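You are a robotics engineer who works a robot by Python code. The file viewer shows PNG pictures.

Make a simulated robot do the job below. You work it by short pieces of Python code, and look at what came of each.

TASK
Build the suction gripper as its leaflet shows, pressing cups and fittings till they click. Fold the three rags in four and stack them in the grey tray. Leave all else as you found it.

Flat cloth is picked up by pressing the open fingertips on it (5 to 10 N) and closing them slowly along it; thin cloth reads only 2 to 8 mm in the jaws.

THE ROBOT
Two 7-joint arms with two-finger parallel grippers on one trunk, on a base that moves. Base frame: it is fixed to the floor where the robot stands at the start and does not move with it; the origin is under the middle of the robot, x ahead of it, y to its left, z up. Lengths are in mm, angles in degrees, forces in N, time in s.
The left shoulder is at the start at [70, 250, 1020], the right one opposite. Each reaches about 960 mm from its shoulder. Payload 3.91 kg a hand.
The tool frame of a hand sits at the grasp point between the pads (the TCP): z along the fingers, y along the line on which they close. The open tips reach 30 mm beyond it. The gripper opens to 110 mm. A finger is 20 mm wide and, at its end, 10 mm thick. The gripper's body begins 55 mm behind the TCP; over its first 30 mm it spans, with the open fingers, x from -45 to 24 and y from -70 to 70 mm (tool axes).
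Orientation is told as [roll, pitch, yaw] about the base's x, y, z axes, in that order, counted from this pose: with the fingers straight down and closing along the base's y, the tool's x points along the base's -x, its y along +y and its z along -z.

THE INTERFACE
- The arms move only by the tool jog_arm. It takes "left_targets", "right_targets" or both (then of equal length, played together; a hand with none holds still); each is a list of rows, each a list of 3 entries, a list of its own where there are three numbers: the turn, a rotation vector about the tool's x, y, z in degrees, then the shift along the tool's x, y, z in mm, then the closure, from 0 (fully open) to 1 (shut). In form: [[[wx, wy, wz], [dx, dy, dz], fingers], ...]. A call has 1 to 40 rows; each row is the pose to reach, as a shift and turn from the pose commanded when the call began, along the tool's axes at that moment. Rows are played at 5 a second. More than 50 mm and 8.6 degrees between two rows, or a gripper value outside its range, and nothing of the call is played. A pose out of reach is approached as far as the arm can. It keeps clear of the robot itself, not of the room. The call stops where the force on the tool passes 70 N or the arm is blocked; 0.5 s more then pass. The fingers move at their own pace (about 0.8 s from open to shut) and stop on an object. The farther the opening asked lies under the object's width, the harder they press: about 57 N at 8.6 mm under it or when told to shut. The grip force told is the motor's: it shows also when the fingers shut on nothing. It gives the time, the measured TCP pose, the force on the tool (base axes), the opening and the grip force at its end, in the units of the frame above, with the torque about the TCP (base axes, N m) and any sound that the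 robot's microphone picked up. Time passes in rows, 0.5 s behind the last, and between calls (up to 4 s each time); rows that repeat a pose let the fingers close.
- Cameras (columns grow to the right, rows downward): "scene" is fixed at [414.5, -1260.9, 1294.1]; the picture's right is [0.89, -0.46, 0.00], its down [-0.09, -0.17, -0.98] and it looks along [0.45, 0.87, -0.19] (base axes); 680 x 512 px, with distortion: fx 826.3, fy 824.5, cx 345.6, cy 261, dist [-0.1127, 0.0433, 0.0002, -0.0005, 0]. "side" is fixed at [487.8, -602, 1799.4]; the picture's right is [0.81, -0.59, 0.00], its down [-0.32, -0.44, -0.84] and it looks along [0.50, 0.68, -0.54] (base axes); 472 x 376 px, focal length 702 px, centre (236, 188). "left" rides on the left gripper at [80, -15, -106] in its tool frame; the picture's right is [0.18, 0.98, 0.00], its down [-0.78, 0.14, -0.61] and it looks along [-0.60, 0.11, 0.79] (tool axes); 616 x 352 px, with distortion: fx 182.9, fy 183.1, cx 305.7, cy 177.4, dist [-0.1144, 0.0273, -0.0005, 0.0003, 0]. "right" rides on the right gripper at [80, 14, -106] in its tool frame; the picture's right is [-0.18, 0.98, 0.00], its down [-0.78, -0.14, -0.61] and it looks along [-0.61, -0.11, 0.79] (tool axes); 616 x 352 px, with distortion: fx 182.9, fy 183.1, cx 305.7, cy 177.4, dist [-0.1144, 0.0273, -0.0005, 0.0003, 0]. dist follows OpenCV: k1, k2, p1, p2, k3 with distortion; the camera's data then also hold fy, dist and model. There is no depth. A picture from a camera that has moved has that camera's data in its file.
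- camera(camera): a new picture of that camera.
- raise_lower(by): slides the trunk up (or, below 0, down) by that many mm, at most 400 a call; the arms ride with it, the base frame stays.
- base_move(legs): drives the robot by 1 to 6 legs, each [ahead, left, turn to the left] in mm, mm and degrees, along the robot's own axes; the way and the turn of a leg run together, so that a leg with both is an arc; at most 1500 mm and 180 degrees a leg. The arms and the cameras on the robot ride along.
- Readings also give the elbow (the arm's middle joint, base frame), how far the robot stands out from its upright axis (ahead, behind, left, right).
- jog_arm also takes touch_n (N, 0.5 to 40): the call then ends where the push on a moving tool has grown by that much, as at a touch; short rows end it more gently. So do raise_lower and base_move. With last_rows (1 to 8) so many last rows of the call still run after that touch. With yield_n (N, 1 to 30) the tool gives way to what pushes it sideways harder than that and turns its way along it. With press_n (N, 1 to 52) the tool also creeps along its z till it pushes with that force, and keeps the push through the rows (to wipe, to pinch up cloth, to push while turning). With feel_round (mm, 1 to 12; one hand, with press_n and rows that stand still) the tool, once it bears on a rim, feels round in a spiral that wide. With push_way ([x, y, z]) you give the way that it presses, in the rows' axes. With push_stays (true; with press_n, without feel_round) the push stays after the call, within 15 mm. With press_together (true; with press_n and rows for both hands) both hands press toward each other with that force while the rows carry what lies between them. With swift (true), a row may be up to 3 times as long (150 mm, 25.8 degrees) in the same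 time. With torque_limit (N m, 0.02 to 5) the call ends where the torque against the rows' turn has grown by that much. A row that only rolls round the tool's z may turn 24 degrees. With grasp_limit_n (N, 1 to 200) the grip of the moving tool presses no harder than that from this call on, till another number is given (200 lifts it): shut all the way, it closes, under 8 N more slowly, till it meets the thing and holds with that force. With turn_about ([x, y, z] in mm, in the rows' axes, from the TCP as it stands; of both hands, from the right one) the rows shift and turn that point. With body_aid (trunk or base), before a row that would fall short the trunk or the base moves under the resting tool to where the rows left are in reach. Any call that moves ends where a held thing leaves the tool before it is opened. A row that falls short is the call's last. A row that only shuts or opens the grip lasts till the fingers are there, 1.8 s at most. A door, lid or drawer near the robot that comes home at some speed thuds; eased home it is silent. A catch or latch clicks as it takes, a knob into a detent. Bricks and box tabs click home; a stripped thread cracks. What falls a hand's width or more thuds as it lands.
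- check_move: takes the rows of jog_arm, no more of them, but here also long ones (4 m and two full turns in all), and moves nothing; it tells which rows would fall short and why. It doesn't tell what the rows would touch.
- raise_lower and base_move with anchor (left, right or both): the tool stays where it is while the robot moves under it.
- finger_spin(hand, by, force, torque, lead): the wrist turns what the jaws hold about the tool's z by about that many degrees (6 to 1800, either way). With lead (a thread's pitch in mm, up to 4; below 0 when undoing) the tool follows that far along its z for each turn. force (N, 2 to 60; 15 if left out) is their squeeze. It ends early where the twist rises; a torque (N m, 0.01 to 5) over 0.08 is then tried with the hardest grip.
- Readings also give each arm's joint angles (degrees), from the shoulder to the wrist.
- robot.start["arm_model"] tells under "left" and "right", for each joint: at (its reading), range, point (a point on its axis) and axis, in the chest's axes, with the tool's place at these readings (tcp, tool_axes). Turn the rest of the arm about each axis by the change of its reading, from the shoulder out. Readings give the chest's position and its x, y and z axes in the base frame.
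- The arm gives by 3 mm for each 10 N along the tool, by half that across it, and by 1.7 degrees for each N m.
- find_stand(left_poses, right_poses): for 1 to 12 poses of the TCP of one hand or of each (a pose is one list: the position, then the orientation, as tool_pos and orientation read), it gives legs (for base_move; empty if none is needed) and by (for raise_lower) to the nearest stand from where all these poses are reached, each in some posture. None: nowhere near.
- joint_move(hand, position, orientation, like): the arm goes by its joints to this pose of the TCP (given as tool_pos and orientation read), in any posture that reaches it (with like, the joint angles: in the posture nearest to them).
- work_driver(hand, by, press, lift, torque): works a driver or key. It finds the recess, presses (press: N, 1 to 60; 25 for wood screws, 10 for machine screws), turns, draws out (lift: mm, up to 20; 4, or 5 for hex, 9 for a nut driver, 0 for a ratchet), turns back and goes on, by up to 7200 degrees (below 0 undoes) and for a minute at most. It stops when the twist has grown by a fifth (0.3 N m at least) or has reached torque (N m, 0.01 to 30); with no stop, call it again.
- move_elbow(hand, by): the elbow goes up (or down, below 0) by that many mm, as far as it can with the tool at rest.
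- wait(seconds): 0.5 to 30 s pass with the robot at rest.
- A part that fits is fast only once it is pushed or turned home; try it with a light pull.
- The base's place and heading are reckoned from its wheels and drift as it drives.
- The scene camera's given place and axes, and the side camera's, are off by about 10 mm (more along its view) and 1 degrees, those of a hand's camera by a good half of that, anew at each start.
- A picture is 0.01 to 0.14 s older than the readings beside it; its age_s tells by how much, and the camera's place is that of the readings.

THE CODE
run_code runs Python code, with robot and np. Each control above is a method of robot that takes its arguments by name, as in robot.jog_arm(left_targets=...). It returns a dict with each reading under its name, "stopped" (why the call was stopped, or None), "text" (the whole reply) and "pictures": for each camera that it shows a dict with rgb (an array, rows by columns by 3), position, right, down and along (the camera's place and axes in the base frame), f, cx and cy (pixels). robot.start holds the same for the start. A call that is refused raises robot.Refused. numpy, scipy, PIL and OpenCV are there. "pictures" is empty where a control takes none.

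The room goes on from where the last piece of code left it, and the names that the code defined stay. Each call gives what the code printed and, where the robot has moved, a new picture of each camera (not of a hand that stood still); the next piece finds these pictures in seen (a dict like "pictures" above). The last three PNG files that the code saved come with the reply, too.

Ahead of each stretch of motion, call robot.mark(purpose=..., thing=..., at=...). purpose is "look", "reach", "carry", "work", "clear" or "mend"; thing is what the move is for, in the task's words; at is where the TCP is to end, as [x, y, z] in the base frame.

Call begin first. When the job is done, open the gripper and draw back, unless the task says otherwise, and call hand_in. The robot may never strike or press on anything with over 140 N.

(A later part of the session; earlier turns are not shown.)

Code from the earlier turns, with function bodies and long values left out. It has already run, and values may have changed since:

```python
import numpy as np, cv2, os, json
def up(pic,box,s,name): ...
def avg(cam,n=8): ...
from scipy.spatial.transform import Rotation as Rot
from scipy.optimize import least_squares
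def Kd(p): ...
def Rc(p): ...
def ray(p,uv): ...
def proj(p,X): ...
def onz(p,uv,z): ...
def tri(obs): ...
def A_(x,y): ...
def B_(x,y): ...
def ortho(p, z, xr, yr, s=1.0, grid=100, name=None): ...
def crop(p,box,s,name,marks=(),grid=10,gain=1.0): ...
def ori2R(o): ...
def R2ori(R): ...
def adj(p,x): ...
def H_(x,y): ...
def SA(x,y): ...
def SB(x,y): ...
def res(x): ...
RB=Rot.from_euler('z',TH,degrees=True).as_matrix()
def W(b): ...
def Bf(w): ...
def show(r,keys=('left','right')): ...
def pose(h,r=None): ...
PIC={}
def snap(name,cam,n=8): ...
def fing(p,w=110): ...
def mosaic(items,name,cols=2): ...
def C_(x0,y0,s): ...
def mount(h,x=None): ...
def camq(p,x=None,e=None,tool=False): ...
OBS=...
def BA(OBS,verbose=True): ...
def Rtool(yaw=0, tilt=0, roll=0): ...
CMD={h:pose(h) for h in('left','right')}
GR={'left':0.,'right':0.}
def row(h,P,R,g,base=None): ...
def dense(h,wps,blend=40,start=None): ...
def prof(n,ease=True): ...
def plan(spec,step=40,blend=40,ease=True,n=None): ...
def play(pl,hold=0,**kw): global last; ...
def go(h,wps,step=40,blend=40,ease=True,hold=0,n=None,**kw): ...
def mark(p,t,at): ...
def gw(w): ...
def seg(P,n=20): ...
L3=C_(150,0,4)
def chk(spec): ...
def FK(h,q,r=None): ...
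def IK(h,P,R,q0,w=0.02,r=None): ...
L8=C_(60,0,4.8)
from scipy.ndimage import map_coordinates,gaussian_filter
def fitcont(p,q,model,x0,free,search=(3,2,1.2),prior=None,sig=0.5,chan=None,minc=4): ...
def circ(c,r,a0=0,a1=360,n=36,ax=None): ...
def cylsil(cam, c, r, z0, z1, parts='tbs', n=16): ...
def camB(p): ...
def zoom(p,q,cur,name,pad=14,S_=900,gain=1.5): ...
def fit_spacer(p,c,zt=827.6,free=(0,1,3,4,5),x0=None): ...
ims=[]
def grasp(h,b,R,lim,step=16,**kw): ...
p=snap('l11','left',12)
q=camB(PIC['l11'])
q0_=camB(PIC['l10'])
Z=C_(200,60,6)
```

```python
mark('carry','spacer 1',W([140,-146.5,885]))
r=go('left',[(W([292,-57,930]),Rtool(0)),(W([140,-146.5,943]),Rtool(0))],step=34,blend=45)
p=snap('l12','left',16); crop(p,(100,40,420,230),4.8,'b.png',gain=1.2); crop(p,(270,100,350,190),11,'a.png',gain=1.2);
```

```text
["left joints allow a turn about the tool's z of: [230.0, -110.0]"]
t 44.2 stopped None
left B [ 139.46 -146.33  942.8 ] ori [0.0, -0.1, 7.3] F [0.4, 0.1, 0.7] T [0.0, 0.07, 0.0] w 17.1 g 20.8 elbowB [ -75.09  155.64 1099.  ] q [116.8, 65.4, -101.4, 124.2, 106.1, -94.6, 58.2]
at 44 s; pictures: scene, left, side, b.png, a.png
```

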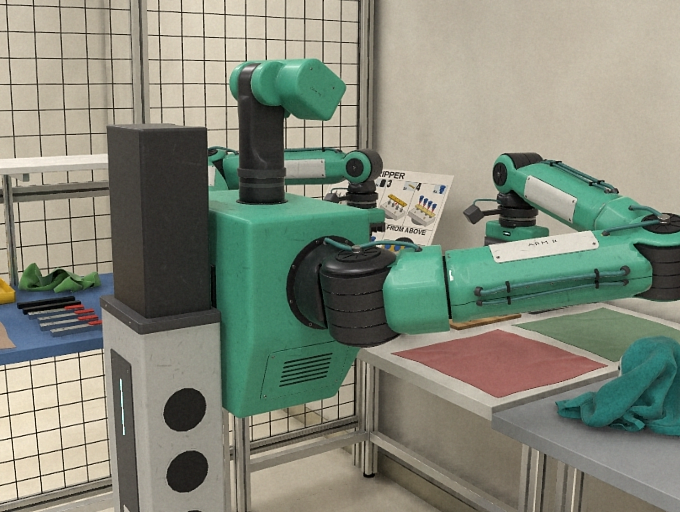

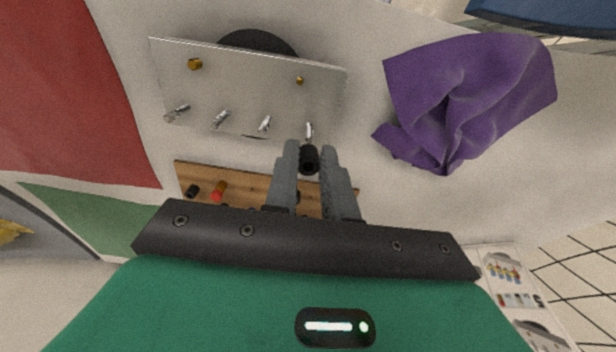

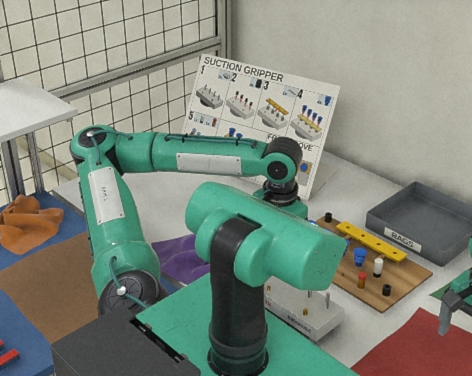

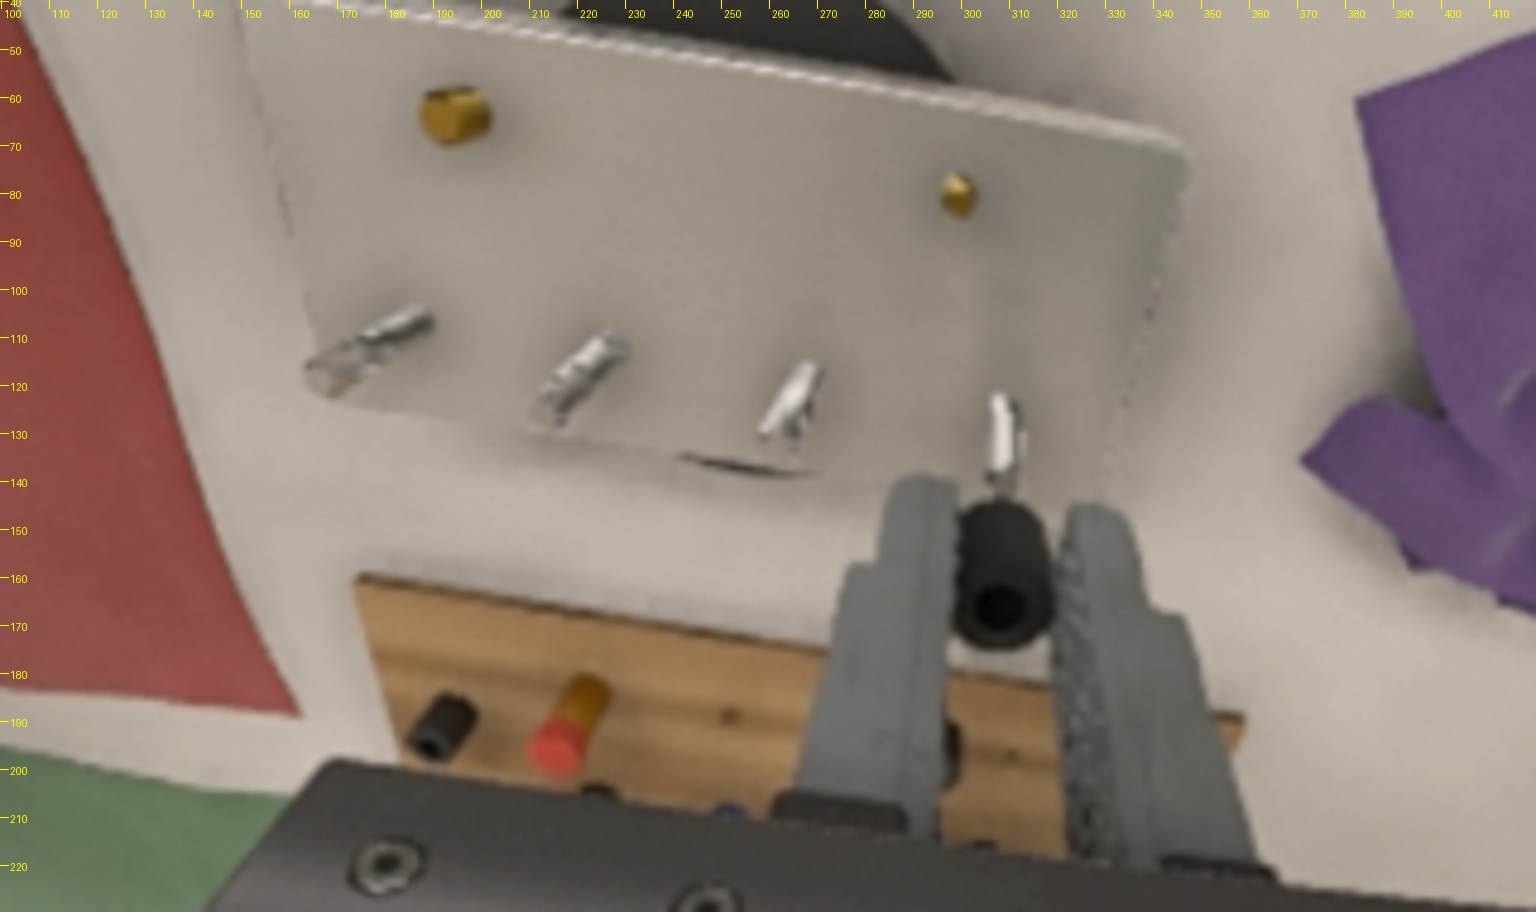

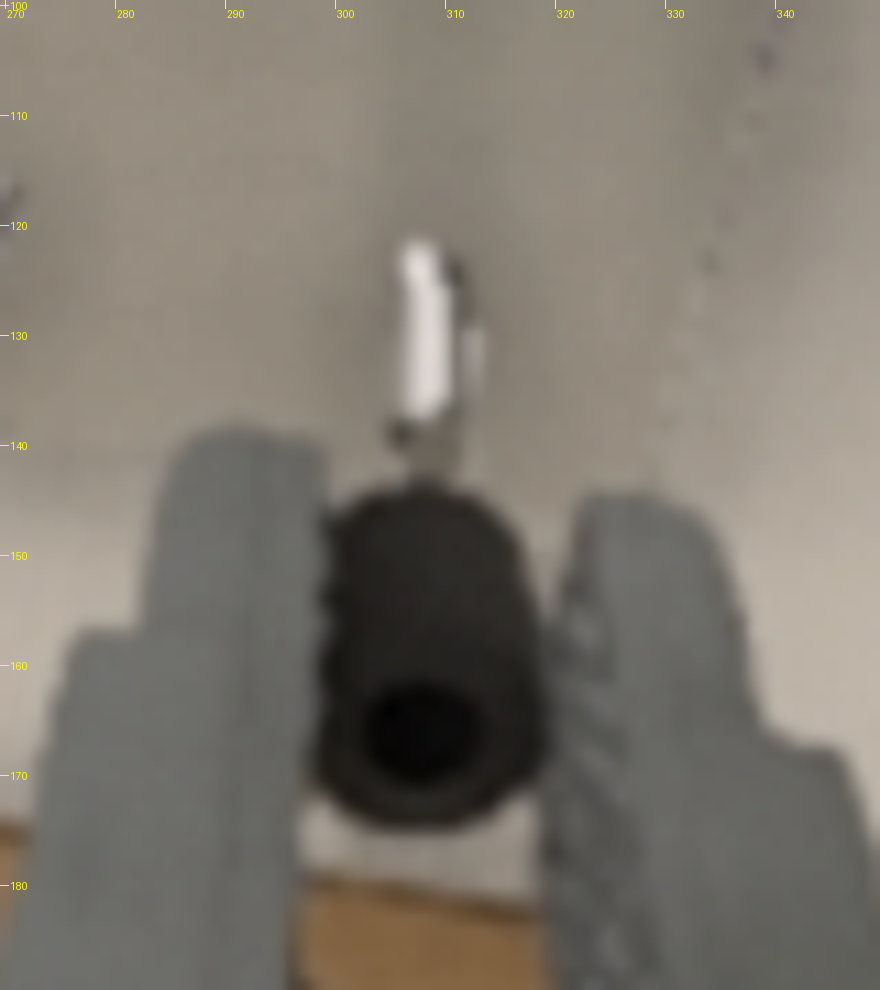

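```python
def edges(p,q,cur,sr,sig=0.5,minc=4,masks=None):
    if '_g' not in p:
        img=p['rgb'].astype(float); from scipy.ndimage import spline_filter
        p['_g']=[spline_filter(gaussian_filter(img[...,k],sig),3) for k in range(3)]
    U=[];N=[]
    for c in cur:
        u=proj(q,c); t=np.gradient(u,axis=0); t/=np.linalg.norm(t,axis=1)[:,None]+1e-9; U.append(u);N.append(np.c_[t[:,1],-t[:,0]])
    U=np.concatenate(U);N=np.concatenate(N); d=np.arange(-sr-.5,sr+.51,0.1)
    Pp=U[:,None]+N[:,None]*d[None,:,None]
    V=np.stack([map_coordinates(p['_g'][k],[Pp[...,1],Pp[...,0]],order=3,mode='nearest',prefilter=False) for k in range(3)],-1)
    G=np.linalg.norm(V[:,10:]-V[:,:-10],axis=2); dd=d[5:-5]
    j=G.argmax(1); g=G.max(1); ok=(j>0)&(j<len(dd)-1)&(g>minc)&(U[:,0]>2)&(U[:,1]>2)&(U[:,0]<p['rgb'].shape[1]-3)&(U[:,1]<p['rgb'].shape[0]-3)
    if masks is not None:
        Ui=np.clip(np.round(U).astype(int),0,np.array(masks.shape[::-1])-1); ok&=~masks[Ui[:,1],Ui[:,0]]
    jj=np.clip(j,1,len(dd)-2); a,b,c=[G[np.arange(len(j)),jj+k] for k in(-1,0,1)]
    off=dd[jj]+0.1*np.clip(0.5*(a-c)/(a-2*b+c-1e-9),-1,1)
    return U+N*off[:,None],N,ok*np.minimum(1,g/20.)**.5
def handmask(p,w=None,extra=2):
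    # what the gripper hides, from a rough model
    w=p['w'] if w is None else w; q=camq(p,tool=True); M=np.zeros(p['rgb'].shape[:2],np.uint8)
    def box(xr,yr,zr):
        P=np.array([[x,y,z] for x in xr for y in np.linspace(*yr,6) for z in zr],float)
        cv2.fillConvexPoly(M,cv2.convexHull(np.round(proj(q,P)).astype(np.int32)),1)
    for s in(-1,1):
        box((-10,10),(s*w/2,s*(w/2+10.5)),(-55,30)); box((-10,10),(s*w/2,s*(w/2+15)),(-55,6))
    edge={'left':[(0,352),(0,300),(120,245),(160,195),(300,208),(450,226),(490,280),(616,330),(616,352)],'right':[(0,352),(0,320),(170,262),(185,218),(320,205),(455,188),(495,240),(616,300),(616,352)]}[p['cam']]
    cv2.fillPoly(M,[np.array(edge,np.int32)],1)
    return cv2.dilate(M,np.ones((2*extra+1,2*extra+1),np.uint8))>0
SH=dict(L=185,Wd=86,pa=19.5,ph=38,pr=3.5,ea=-24.5,eb=-49.5,eh=11.5,er=4.3,aa=-24.5,ab=50.5,ah=11,ar=3.0)
def bodyT(x): return Rot.from_euler('xyz',[x[4],x[5],x[3]],degrees=True).as_matrix(),np.array(x[:3])
def bodycur(cam,x,sh,pins=(0,1,2,3),nip='ea',outline=True):
    R,t=bodyT(x); c=(cam-t)@R; out=[]
    for k in pins:
        ctr=(sh['pa'],67.5-45*k); out+=cylsil(c,ctr,sh['pr'],0,sh['ph']-1,'s',14)+cylsil(c,ctr,sh['pr'],0,sh['ph']-.7,'tb',8)
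    for n in nip: out+=cylsil(c,(sh[n+'a'],sh[n+'b']),sh[n+'r'],0,sh[n+'h']-.4,'tbs',10)
    if outline:
        a,b=sh['Wd']/2,sh['L']/2; cs=np.array([[-a,-b,0],[a,-b,0],[a,b,0],[-a,b,0],[-a,-b,0]])
        for i in range(4): out.append(np.linspace(cs[i],cs[i+1],24)[2:-2])
    return [o@R.T+t for o in out]
def fitbody(views,sh,shfree=(),search=(3,2,1.2,1.0),outw=0.5,**kw):
    X={n:np.array(x,float) for n,x in views.items()}; sh=dict(sh); Q={n:camB(PIC[n]) for n in X}; MK={n:handmask(PIC[n]) for n in X}
    for n in X:
        if 'held' in PIC[n]: MK[n]=MK[n]|PIC[n]['held']
    for sr in search:
        E={n:edges(PIC[n],Q[n],bodycur(Q[n]['position'],X[n],sh,**kw),sr,masks=MK[n]) for n in X}
        def f(z):
            s=dict(sh); s.update(zip(shfree,z[6*len(X):])); r=[]
            for i,n in enumerate(X):
                u=proj(Q[n],np.concatenate(bodycur(Q[n]['position'],z[6*i:6*i+6],s,**kw))); T,N,w=E[n]; w=w.copy()
                if kw.get('outline',True): w[-80:]*=outw
                r+=[((u-T)*N).sum(1)*w,z[6*i+4:6*i+6]*1.0]
            return np.concatenate(r)
        o=least_squares(f,np.r_[np.concatenate(list(X.values())),[sh[k] for k in shfree]],loss='cauchy',f_scale=.3,max_nfev=25)
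        for i,n in enumerate(X): X[n]=o.x[6*i:6*i+6]
        sh.update(zip(shfree,o.x[6*len(X):]))
    return X,sh
# starts from hand-picked points
def pnp(n,obs,x0):
    q=camB(PIC[n])
    def f(x):
        R,t=bodyT(x); return np.r_[(proj(q,np.array([a for a,b in obs],float)@R.T+t)-[b for a,b in obs]).ravel(),x[4:]*3]
    o=least_squares(f,x0); print(n,o.x,np.abs(o.fun).max()); return o.x
Z12=C_(100,40,4.8)
V={}
V['l12']=pnp('l12',[((19.5,67.5,0),Z12(1005,410)),((19.5,22.5,0),Z12(808,377)),((19.5,-22.5,0),Z12(612,346)),((19.5,-67.5,0),Z12(417,320)),((19.5,-67.5,38),Z12(325,377)),((-24.5,-49.5,11.5),Z12(445,120)),((-24.5,50.5,11),Z12(958,200)),((-43,92.5,0),Z12(1192,150))],[125,-215,844,0,0,0])
V['l3']=pnp('l3',[((19.5,-67.5,38),L3(1003,298)),((19.5,-22.5,38),L3(762,636)),((19.5,22.5,38),L3(670,768)),((19.5,67.5,38),L3(620,832)),((19.5,-22.5,0),L3(742,402)),((19.5,22.5,0),L3(666,582)),((19.5,67.5,0),L3(624,686)),((-24.5,-49.5,11.5),L3(1197,370))],[80,363,842,2,0,0])
V['l5']=pnp('l5',[((19.5,-67.5,38),L3(500,748)),((19.5,-67.5,0),L3(555,428)),((-24.5,-49.5,11.5),L3(888,660)),((-24.5,50.5,11),L3(691,846)),((-43,-92.5,0),L3(1266,350)),((43,-92.5,0),L3(278,122))],[80,360,842,2,0,0])
V['l8']=pnp('l8',[((19.5,-67.5,38),L8(1120,364)),((-24.5,-49.5,11.5),L8(1331,403)),((-24.5,50.5,11),L8(1298,739)),((-43,-92.5,0),L8(1433,169)),((43,-92.5,0),L8(1008,172)),((43,92.5,0),L8(1092,816)),((-43,92.5,0),L8(1333,818))],[125,-215,842,0,0,0])
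X,SH2=fitbody(V,SH,list(SH),search=(3,2,1.5,1.2,1.0))
print(X,{k:round(float(v),2) for k,v in SH2.items()})
def showbody(n,x,sh,box,s,name=None,**kw):
    q=camB(PIC[n]); return crop(PIC[n],box,s,name,[proj(q,c) for c in bodycur(q['position'],x,sh,**kw)])
showbody('l12',X['l12'],SH2,(140,25,360,160),7,'a.png');showbody('l3',X['l3'],SH2,(260,0,470,220),5,'b.png');showbody('l5',X['l5'],SH2,(210,10,480,220),5,'c.png');
```

```text
l12 [ 125.07 -211.86  843.11    0.3     0.01    0.01] 1.3225509368278807
l3 [ 79.48 362.97 843.6    2.47  -0.79   0.07] 2.380913622237358
l5 [ 78.03 361.65 843.     2.91  -0.02  -0.12] 2.4470714390970585
l8 [ 124.92 -213.29  845.51   -0.1     0.19   -0.16] 1.2804891132700504
{'l12': array([ 125.91, -212.57,  843.49,    0.72,   -0.09,   -0.23]), 'l3': array([ 80.34, 363.06, 844.2 ,   2.54,  -0.78,  -0.38]), 'l5': array([ 79.28, 362.3 , 843.52,   2.1 ,  -0.31,  -0.38]), 'l8': array([ 125.45, -211.86,  844.55,   -0.07,    0.43,   -0.07])} {'L': 187.48, 'Wd': 84.23, 'pa': 19.2, 'ph': 37.06, 'pr': 3.93, 'ea': -25.86, 'eb': -49.89, 'eh': 9.92, 'er': 4.92, 'aa': -25.97, 'ab': 50.73, 'ah': 10.96, 'ar': 3.22}
at 44 s; pictures: a.png, b.png, c.png
```

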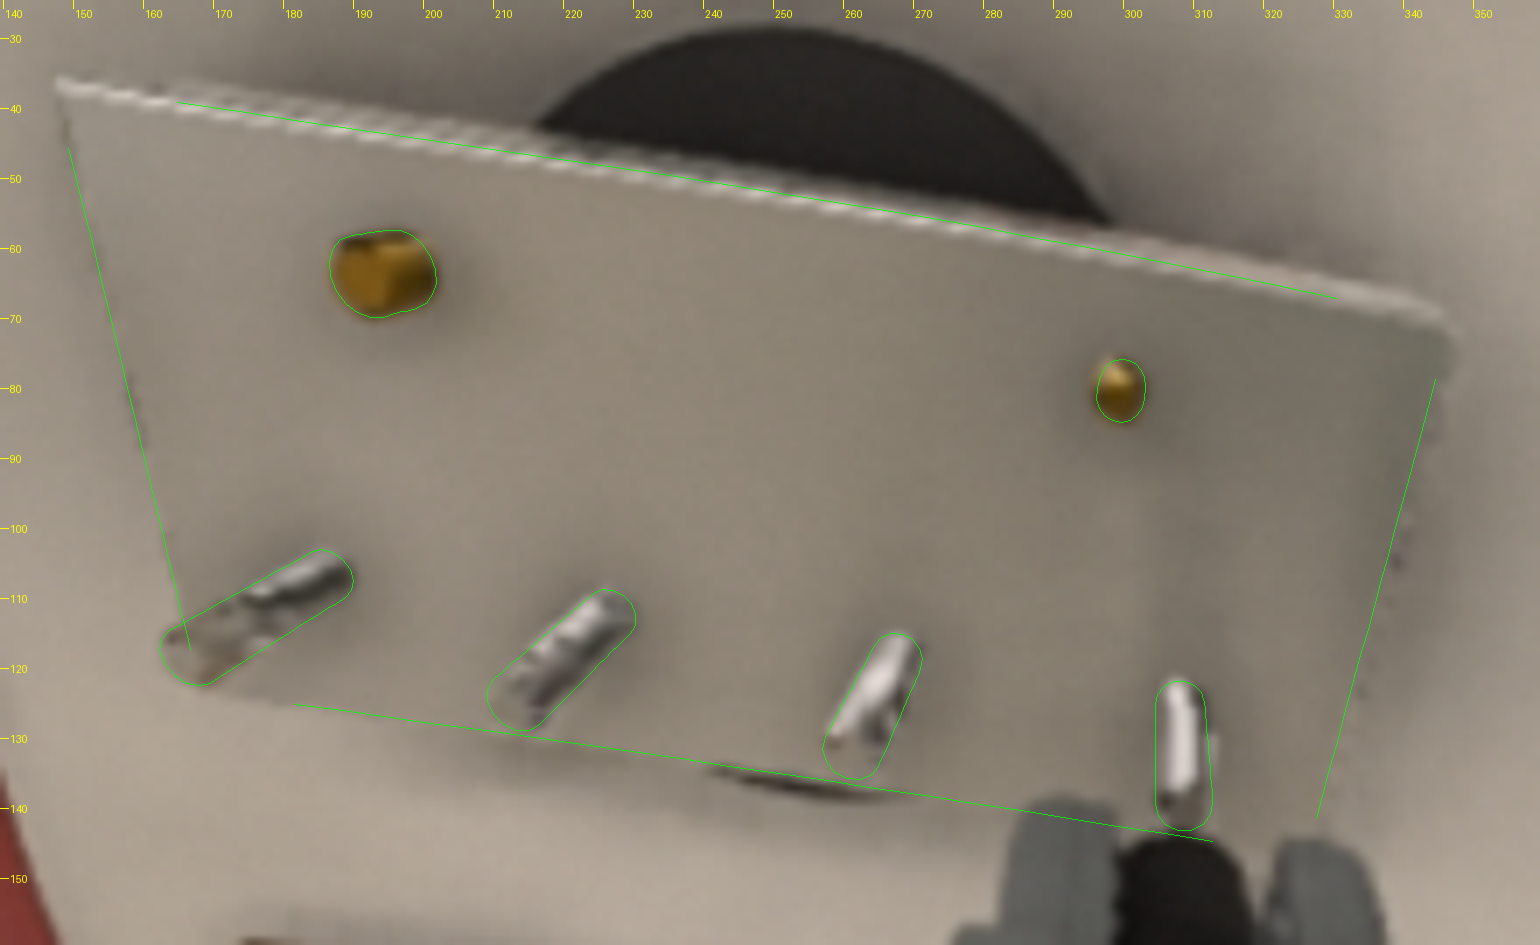

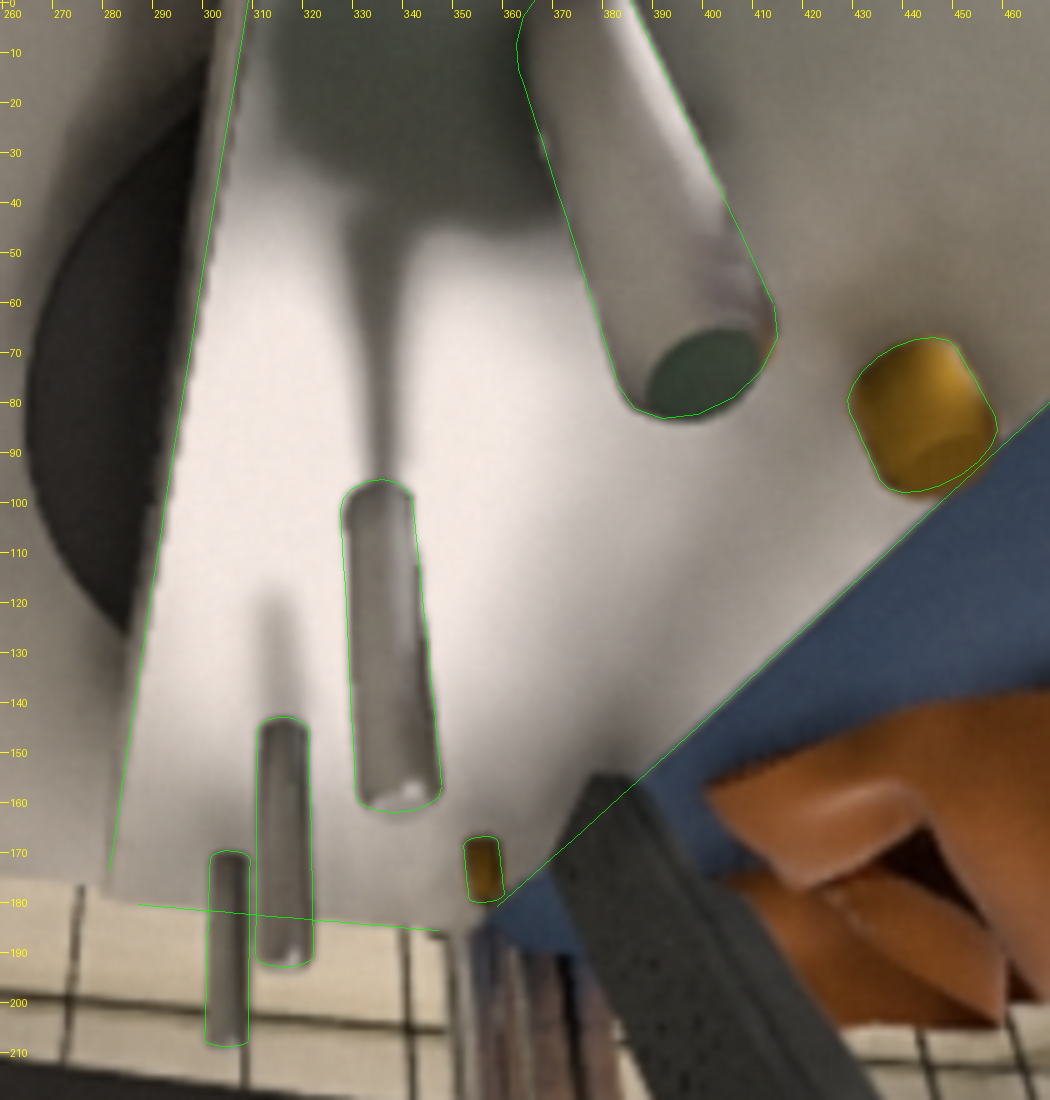

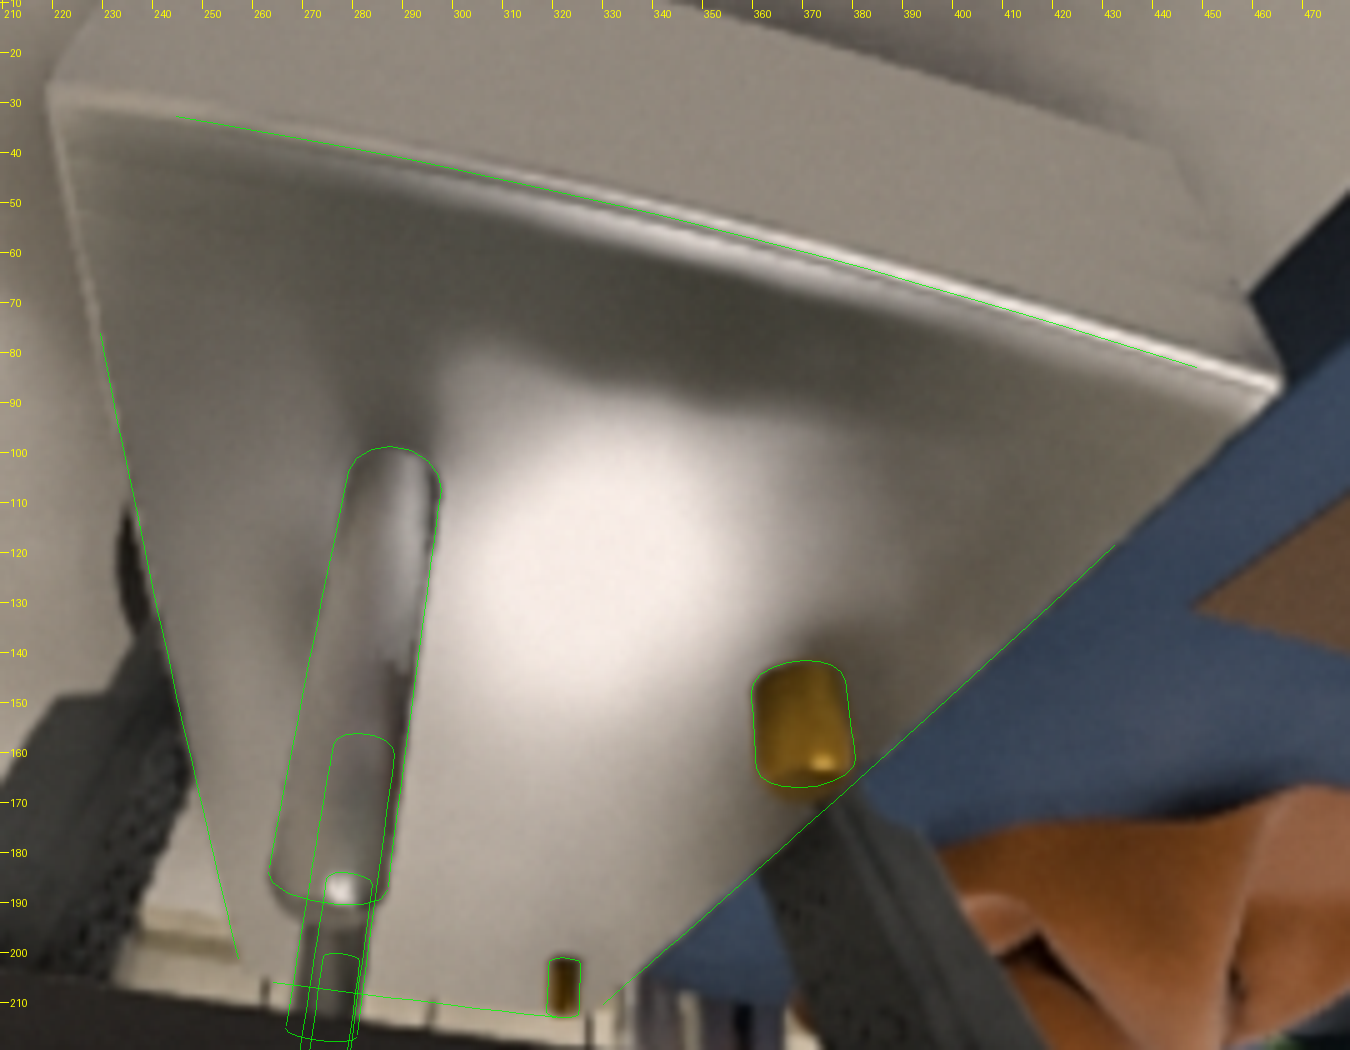

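```python
SH=dict(SH2); 
q=camB(PIC['l11']);Y=C_(0,50,4.2)
for z in (816,818,820):
    P=onz(q,[Y(455,262),Y(727,303),Y(1003,345),Y(1280,398)],z); print(z,np.linalg.norm(np.diff(P,axis=0),axis=1),np.linalg.norm(P[0]-P[3])/3)
x,e,k,cur,q=fit_spacer(PIC['l11'],(281.5,-138.5),zt=830); print(x,e,k)
for zt in (829,831):
    x,e,k,cur,q=fit_spacer(PIC['l11'],(281.5,-138),zt=zt); print(x,e,k)
def fitgen(p,q,model,x0,free,search=(3,2,1.2,1),mask=None,prior=None,minc=4):
    x=np.array(x0,float); free=list(free)
    for sr in search:
        T,N,w=edges(p,q,model(x),sr,masks=mask,minc=minc)
        def f(z):
            y=x.copy();y[free]=z; r=((proj(q,np.concatenate(model(y)))-T)*N).sum(1)*w
            return np.r_[r,prior(y)] if prior else r
        o=least_squares(f,x[free],loss='cauchy',f_scale=.25); x[free]=o.x
    e=o.fun[:len(w)][w>0]
    return x,round(float(np.sqrt(np.mean(np.minimum(e**2,1)))),2),round(float((w>0).mean()),2)
def held_spacer(n,ztool,x0=(-4.5,0)):
    p=PIC[n];q=camB(p);tb=Bf(p['tp'])
    def m(x):
        d=x[:2]-q['position'][:2]; a=np.degrees(np.arctan2(d[1],d[0]))
        return [circ(x[:3],x[3],a-55,a+55,16),circ([x[0],x[1],x[2]-x[4]],x[3],a+125,a+235,16),circ(x[:3],x[5],n=24)]
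    c=Bf(p['tp']+p['tR']@np.array([x0[0],x0[1],ztool]))
    x,e,k=fitgen(p,q,m,[*c,8.8,20,4.2],(0,1,3,4,5),minc=2,prior=lambda y:[(y[4]-20)*.5,(y[3]-8.85)*2]); 
    return x,e,k,m(x),q
for zt in (17,18,19):
    x,e,k,cur,q=held_spacer('l12',zt); print(zt,x,e,k,(W(x[:3])-PIC['l12']['tp'])@PIC['l12']['tR'])
zoom(PIC['l12'],q,cur,'a.png',gain=2)
R_,t_=bodyT(X['l12']); print([np.array([SH['pa'],67.5-45*k,38])@R_.T+t_ for k in range(4)])
```

```text
816 [51.15 51.21 51.31] 51.21727880207595
818 [50.35 50.41 50.51] 50.421708755186465
820 [49.56 49.62 49.72] 49.62613870829697
[ 279.61 -139.63  830.      8.79   20.28    4.25] 0.17307997579721704 0.9772727272727273
[ 280.12 -140.21  829.      8.86   20.45    4.29] 0.1730207296255481 0.9772727272727273
[ 279.09 -139.05  831.      8.71   20.1     4.22] 0.17308282927473528 0.9772727272727273
17 [ 143.78 -146.27  925.81    8.56   19.99    4.21] 0.16 1.0 [-4.29  0.05 17.  ]
18 [ 144.42 -146.13  924.81    8.66   20.06    4.24] 0.16 1.0 [-4.93  0.19 18.  ]
19 [ 145.07 -145.99  923.81    8.76   20.15    4.27] 0.17 1.0 [-5.58  0.33 19.  ]
[array([ 144.11, -144.78,  881.47]), array([ 144.67, -189.78,  881.54]), array([ 145.24, -234.77,  881.6 ]), array([ 145.8 , -279.77,  881.67])]
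at 44 s; pictures: a.png
```

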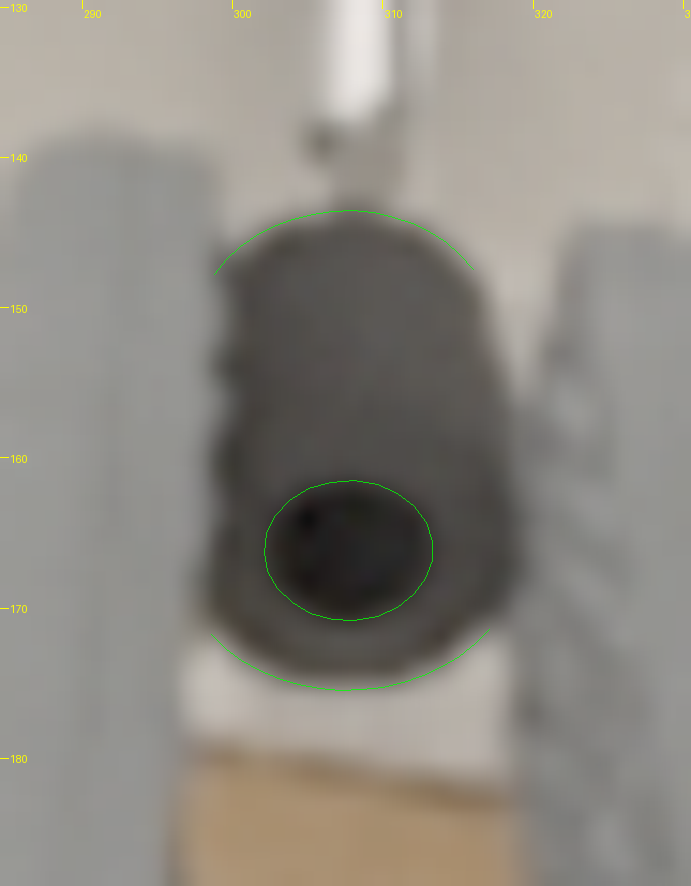

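```python
def rel(h,d,R=None,g=None): return (CMD[h][0]+RB@np.array(d,float),CMD[h][1] if R is None else R,GR[h] if g is None else g)
def heldmask(p,zr,r,c=(0,0)):
    q=camq(p,tool=True); M=np.zeros(p['rgb'].shape[:2],np.uint8)
    P=np.concatenate([circ([c[0],c[1],z],r) for z in zr]); cv2.fillConvexPoly(M,cv2.convexHull(np.round(proj(q,P)).astype(np.int32)),1)
    return cv2.dilate(M,np.ones((5,5),np.uint8))>0
def pinpos(x,k,z=38):
    R_,t_=bodyT(x); return np.array([SH['pa'],67.5-45*k,z])@R_.T+t_
XB=X['l12'].copy()
r=go('left',[rel('left',(0,1.4,-19))],step=9)
p=snap('l13','left',16); p['held']=heldmask(p,(17,38),9,(-4.6,0))
X1,_=fitbody({'l13':XB},SH); print(X1,pinpos(X1['l13'],0))
x,e,k,cur,q=held_spacer('l13',17.6); print(x,e,k)
showbody('l13',X1['l13'],SH,(130,25,370,190),6.4,'a.png');
```

```text
["left joints allow a turn about the tool's z of: [230.0, -110.0]"]
t 45.3 stopped None
left B [ 139.78 -145.37  924.2 ] ori [0.0, 0.0, 7.3] F [0.2, -0.6, 0.4] T [0.08, 0.04, 0.01] w 17.1 g 20.4 elbowB [ -75.94  156.85 1092.1 ] q [114.8, 66.0, -102.1, 125.0, 104.0, -92.9, 58.2]
{'l13': array([ 125.88, -212.81,  843.72,    0.86,    0.15,   -0.11])} [ 144.01 -145.13  881.94]
[ 144.42 -145.17  906.6     8.61   20.11    4.29] 0.14 1.0
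at 45 s; pictures: scene, left, side, a.png
```

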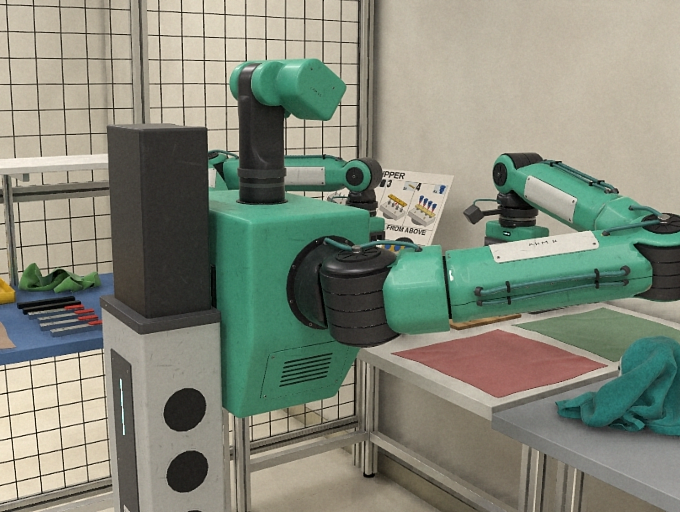

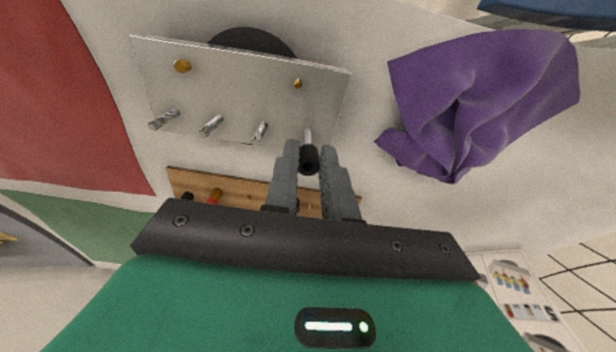

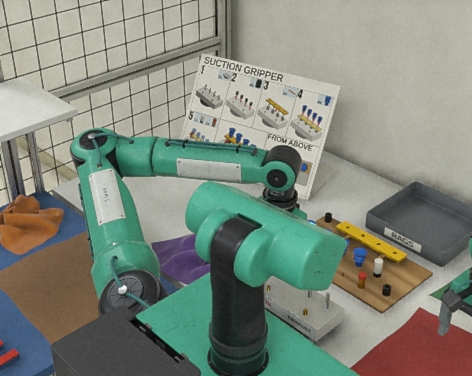

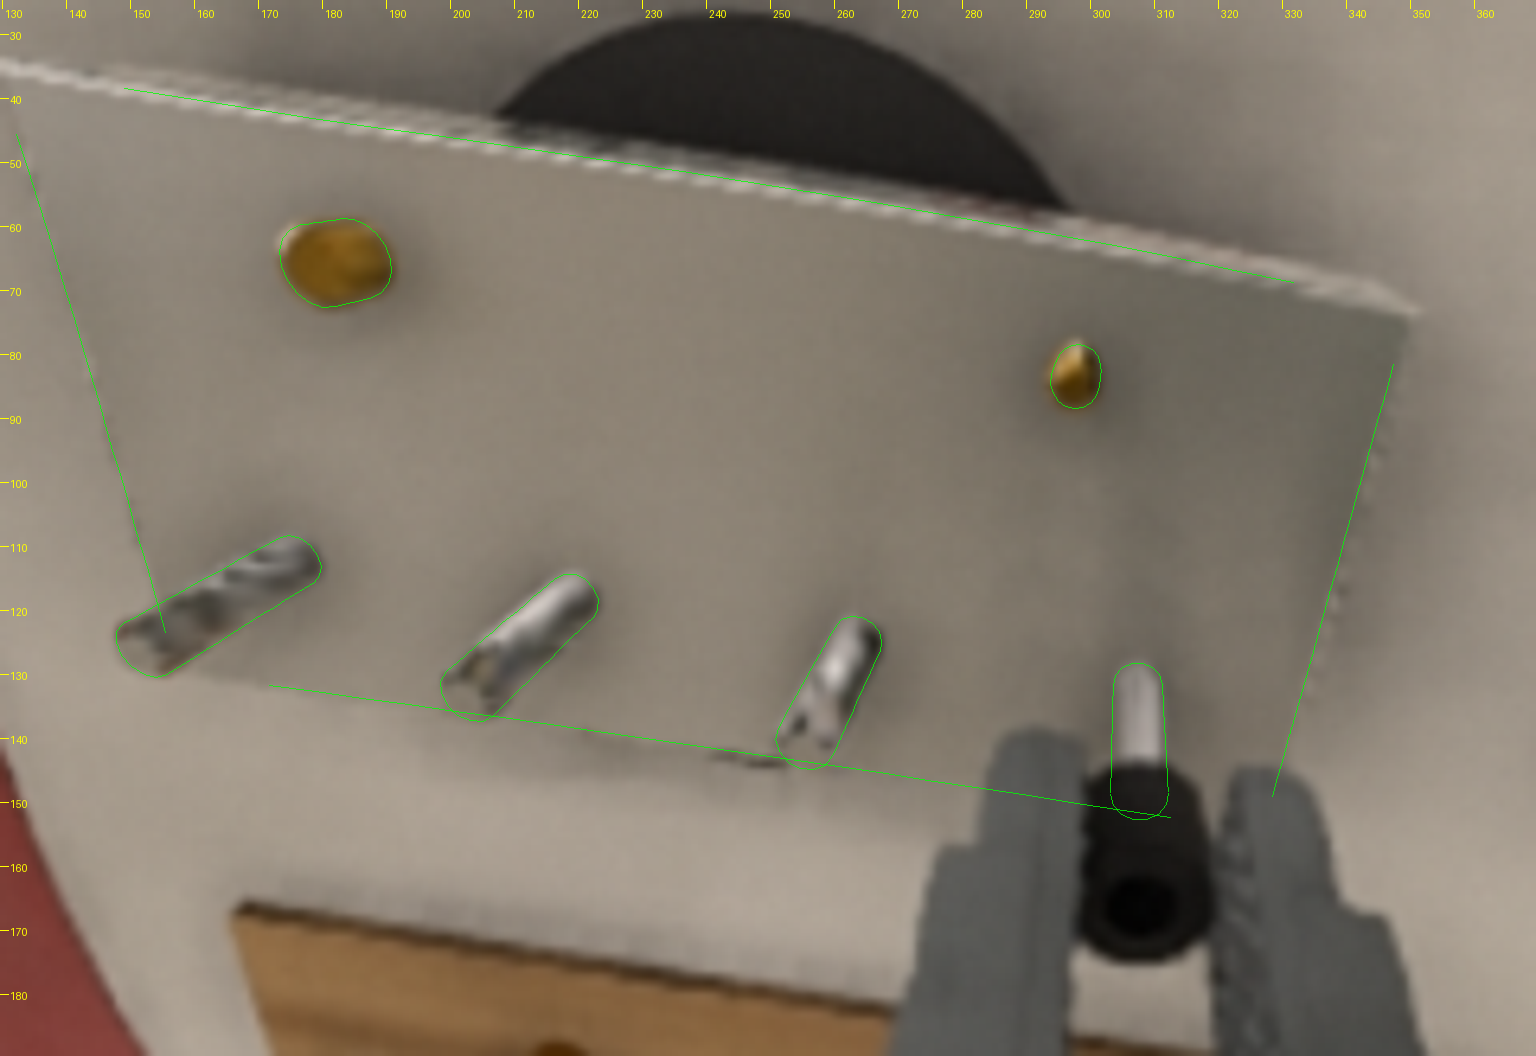

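```python
r=go('left',[rel('left',(-0.3,0,-3)),rel('left',(-0.3,0,-47))],step=5,ease=False,touch_n=5,blend=0)
p=snap('l14','left',8); crop(p,(230,70,390,210),8,'a.png',gain=1.3);
```

```text
["left joints allow a turn about the tool's z of: [230.0, -110.0]", "stopped in row 10 (left hand): the force on the tool changed by as much as was asked; the commanded pose now lies on the row's line, as far along as the tool got"]
t 48.0 stopped stopped in row 10 (left hand): the force on the tool changed by as much as was asked; the commanded pose now lies on the row's line, as far along as the tool got
left B [ 139.57 -145.44  882.5 ] ori [0.0, 0.0, 7.3] F [0.4, -0.2, 0.4] T [0.03, 0.05, -0.01] w 17.1 g 21.1 elbowB [ -74.57  159.71 1076.1 ] q [110.1, 66.6, -103.7, 126.3, 99.0, -89.2, 58.6]
at 48 s; pictures: scene, left, side, a.png
```

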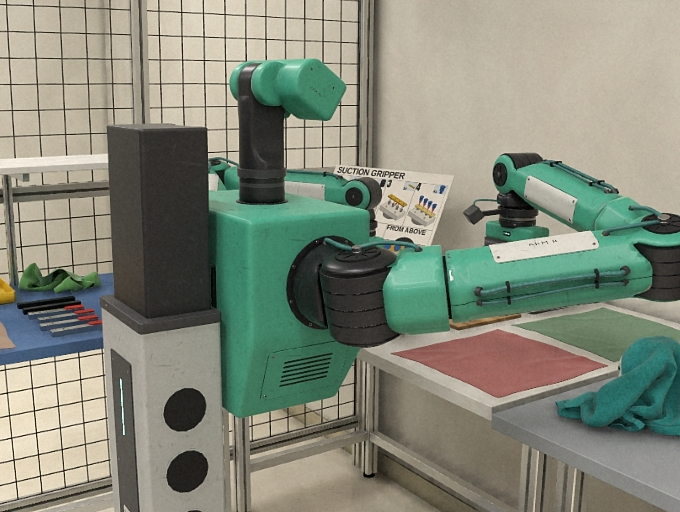

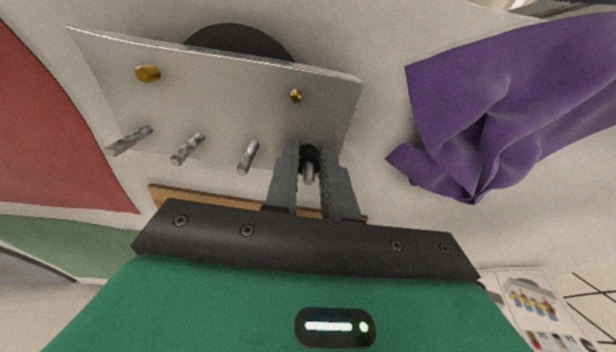

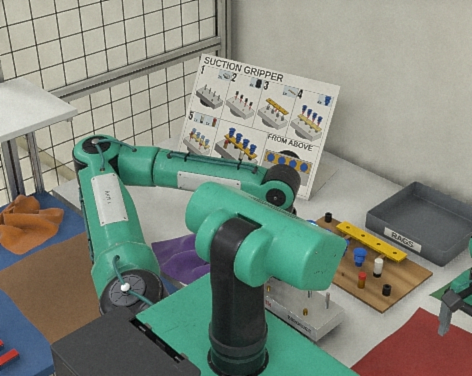

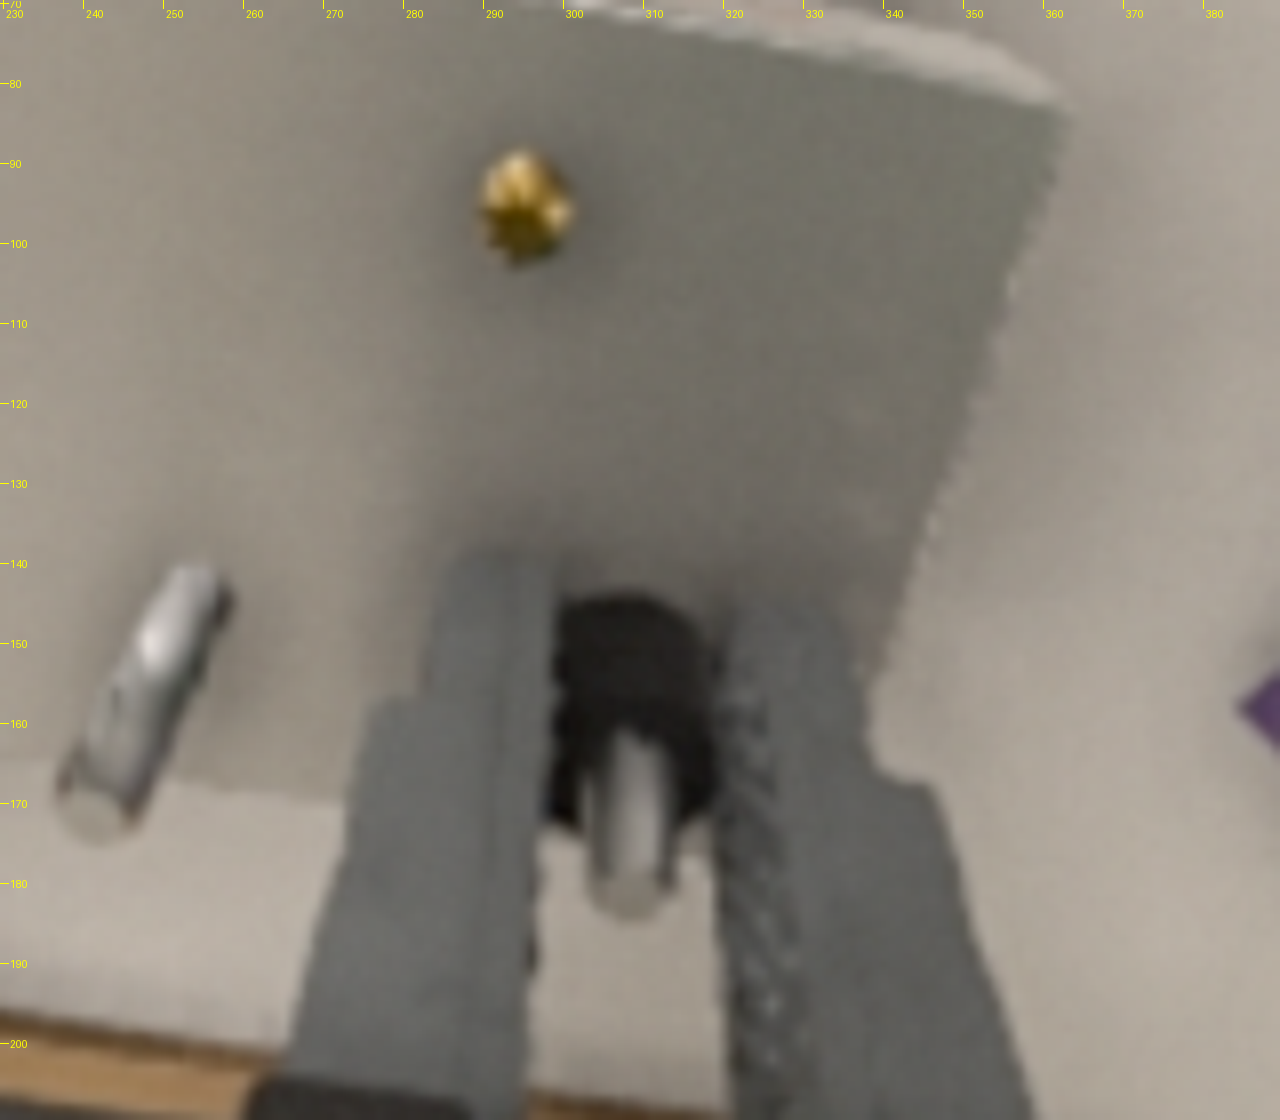

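```python
def leave(h,wopen,up,wps,step=38,blend=40,**kw):
    g=gw(wopen); first=(*CMD[h],g); GR[h]=g
    pl_=plan({h:[rel(h,(0,0,up))]+wps},step=step,blend=blend); pl_[h]=[first]+pl_[h]
    return play(pl_,**kw)
mark('reach','spacer 2',W([419,-54,850]))
r=leave('left',32,58,[(W([410,-55,925]),Rtool(0)),(W([420,-54,888]),Rtool(0))],blend=[22,30])
p=snap('l15','left',12)
x,e,k,cur,q=fit_spacer(p,(420,-54),zt=831); print(x,e,k)
crop(p,(100,20,420,230),4.5,'a.png',[proj(q,c) for c in cur],gain=1.3);
```

```text
["left joints allow a turn about the tool's z of: [190.0, -150.0]"]
t 51.2 stopped None
left B [420.99 -53.69 887.3 ] ori [-0.1, 0.0, 7.3] F [0.4, -0.1, 0.2] T [0.0, 0.06, 0.02] w 31.9 g 0.1 elbowB [  62.44   54.61 1079.  ] q [101.8, 42.3, -102.6, 63.7, 99.8, -89.5, 20.3]
[420.92 -52.81 831.     8.83  19.98   4.2 ] 0.17216065906427402 1.0
at 51 s; pictures: scene, left, side, a.png
```

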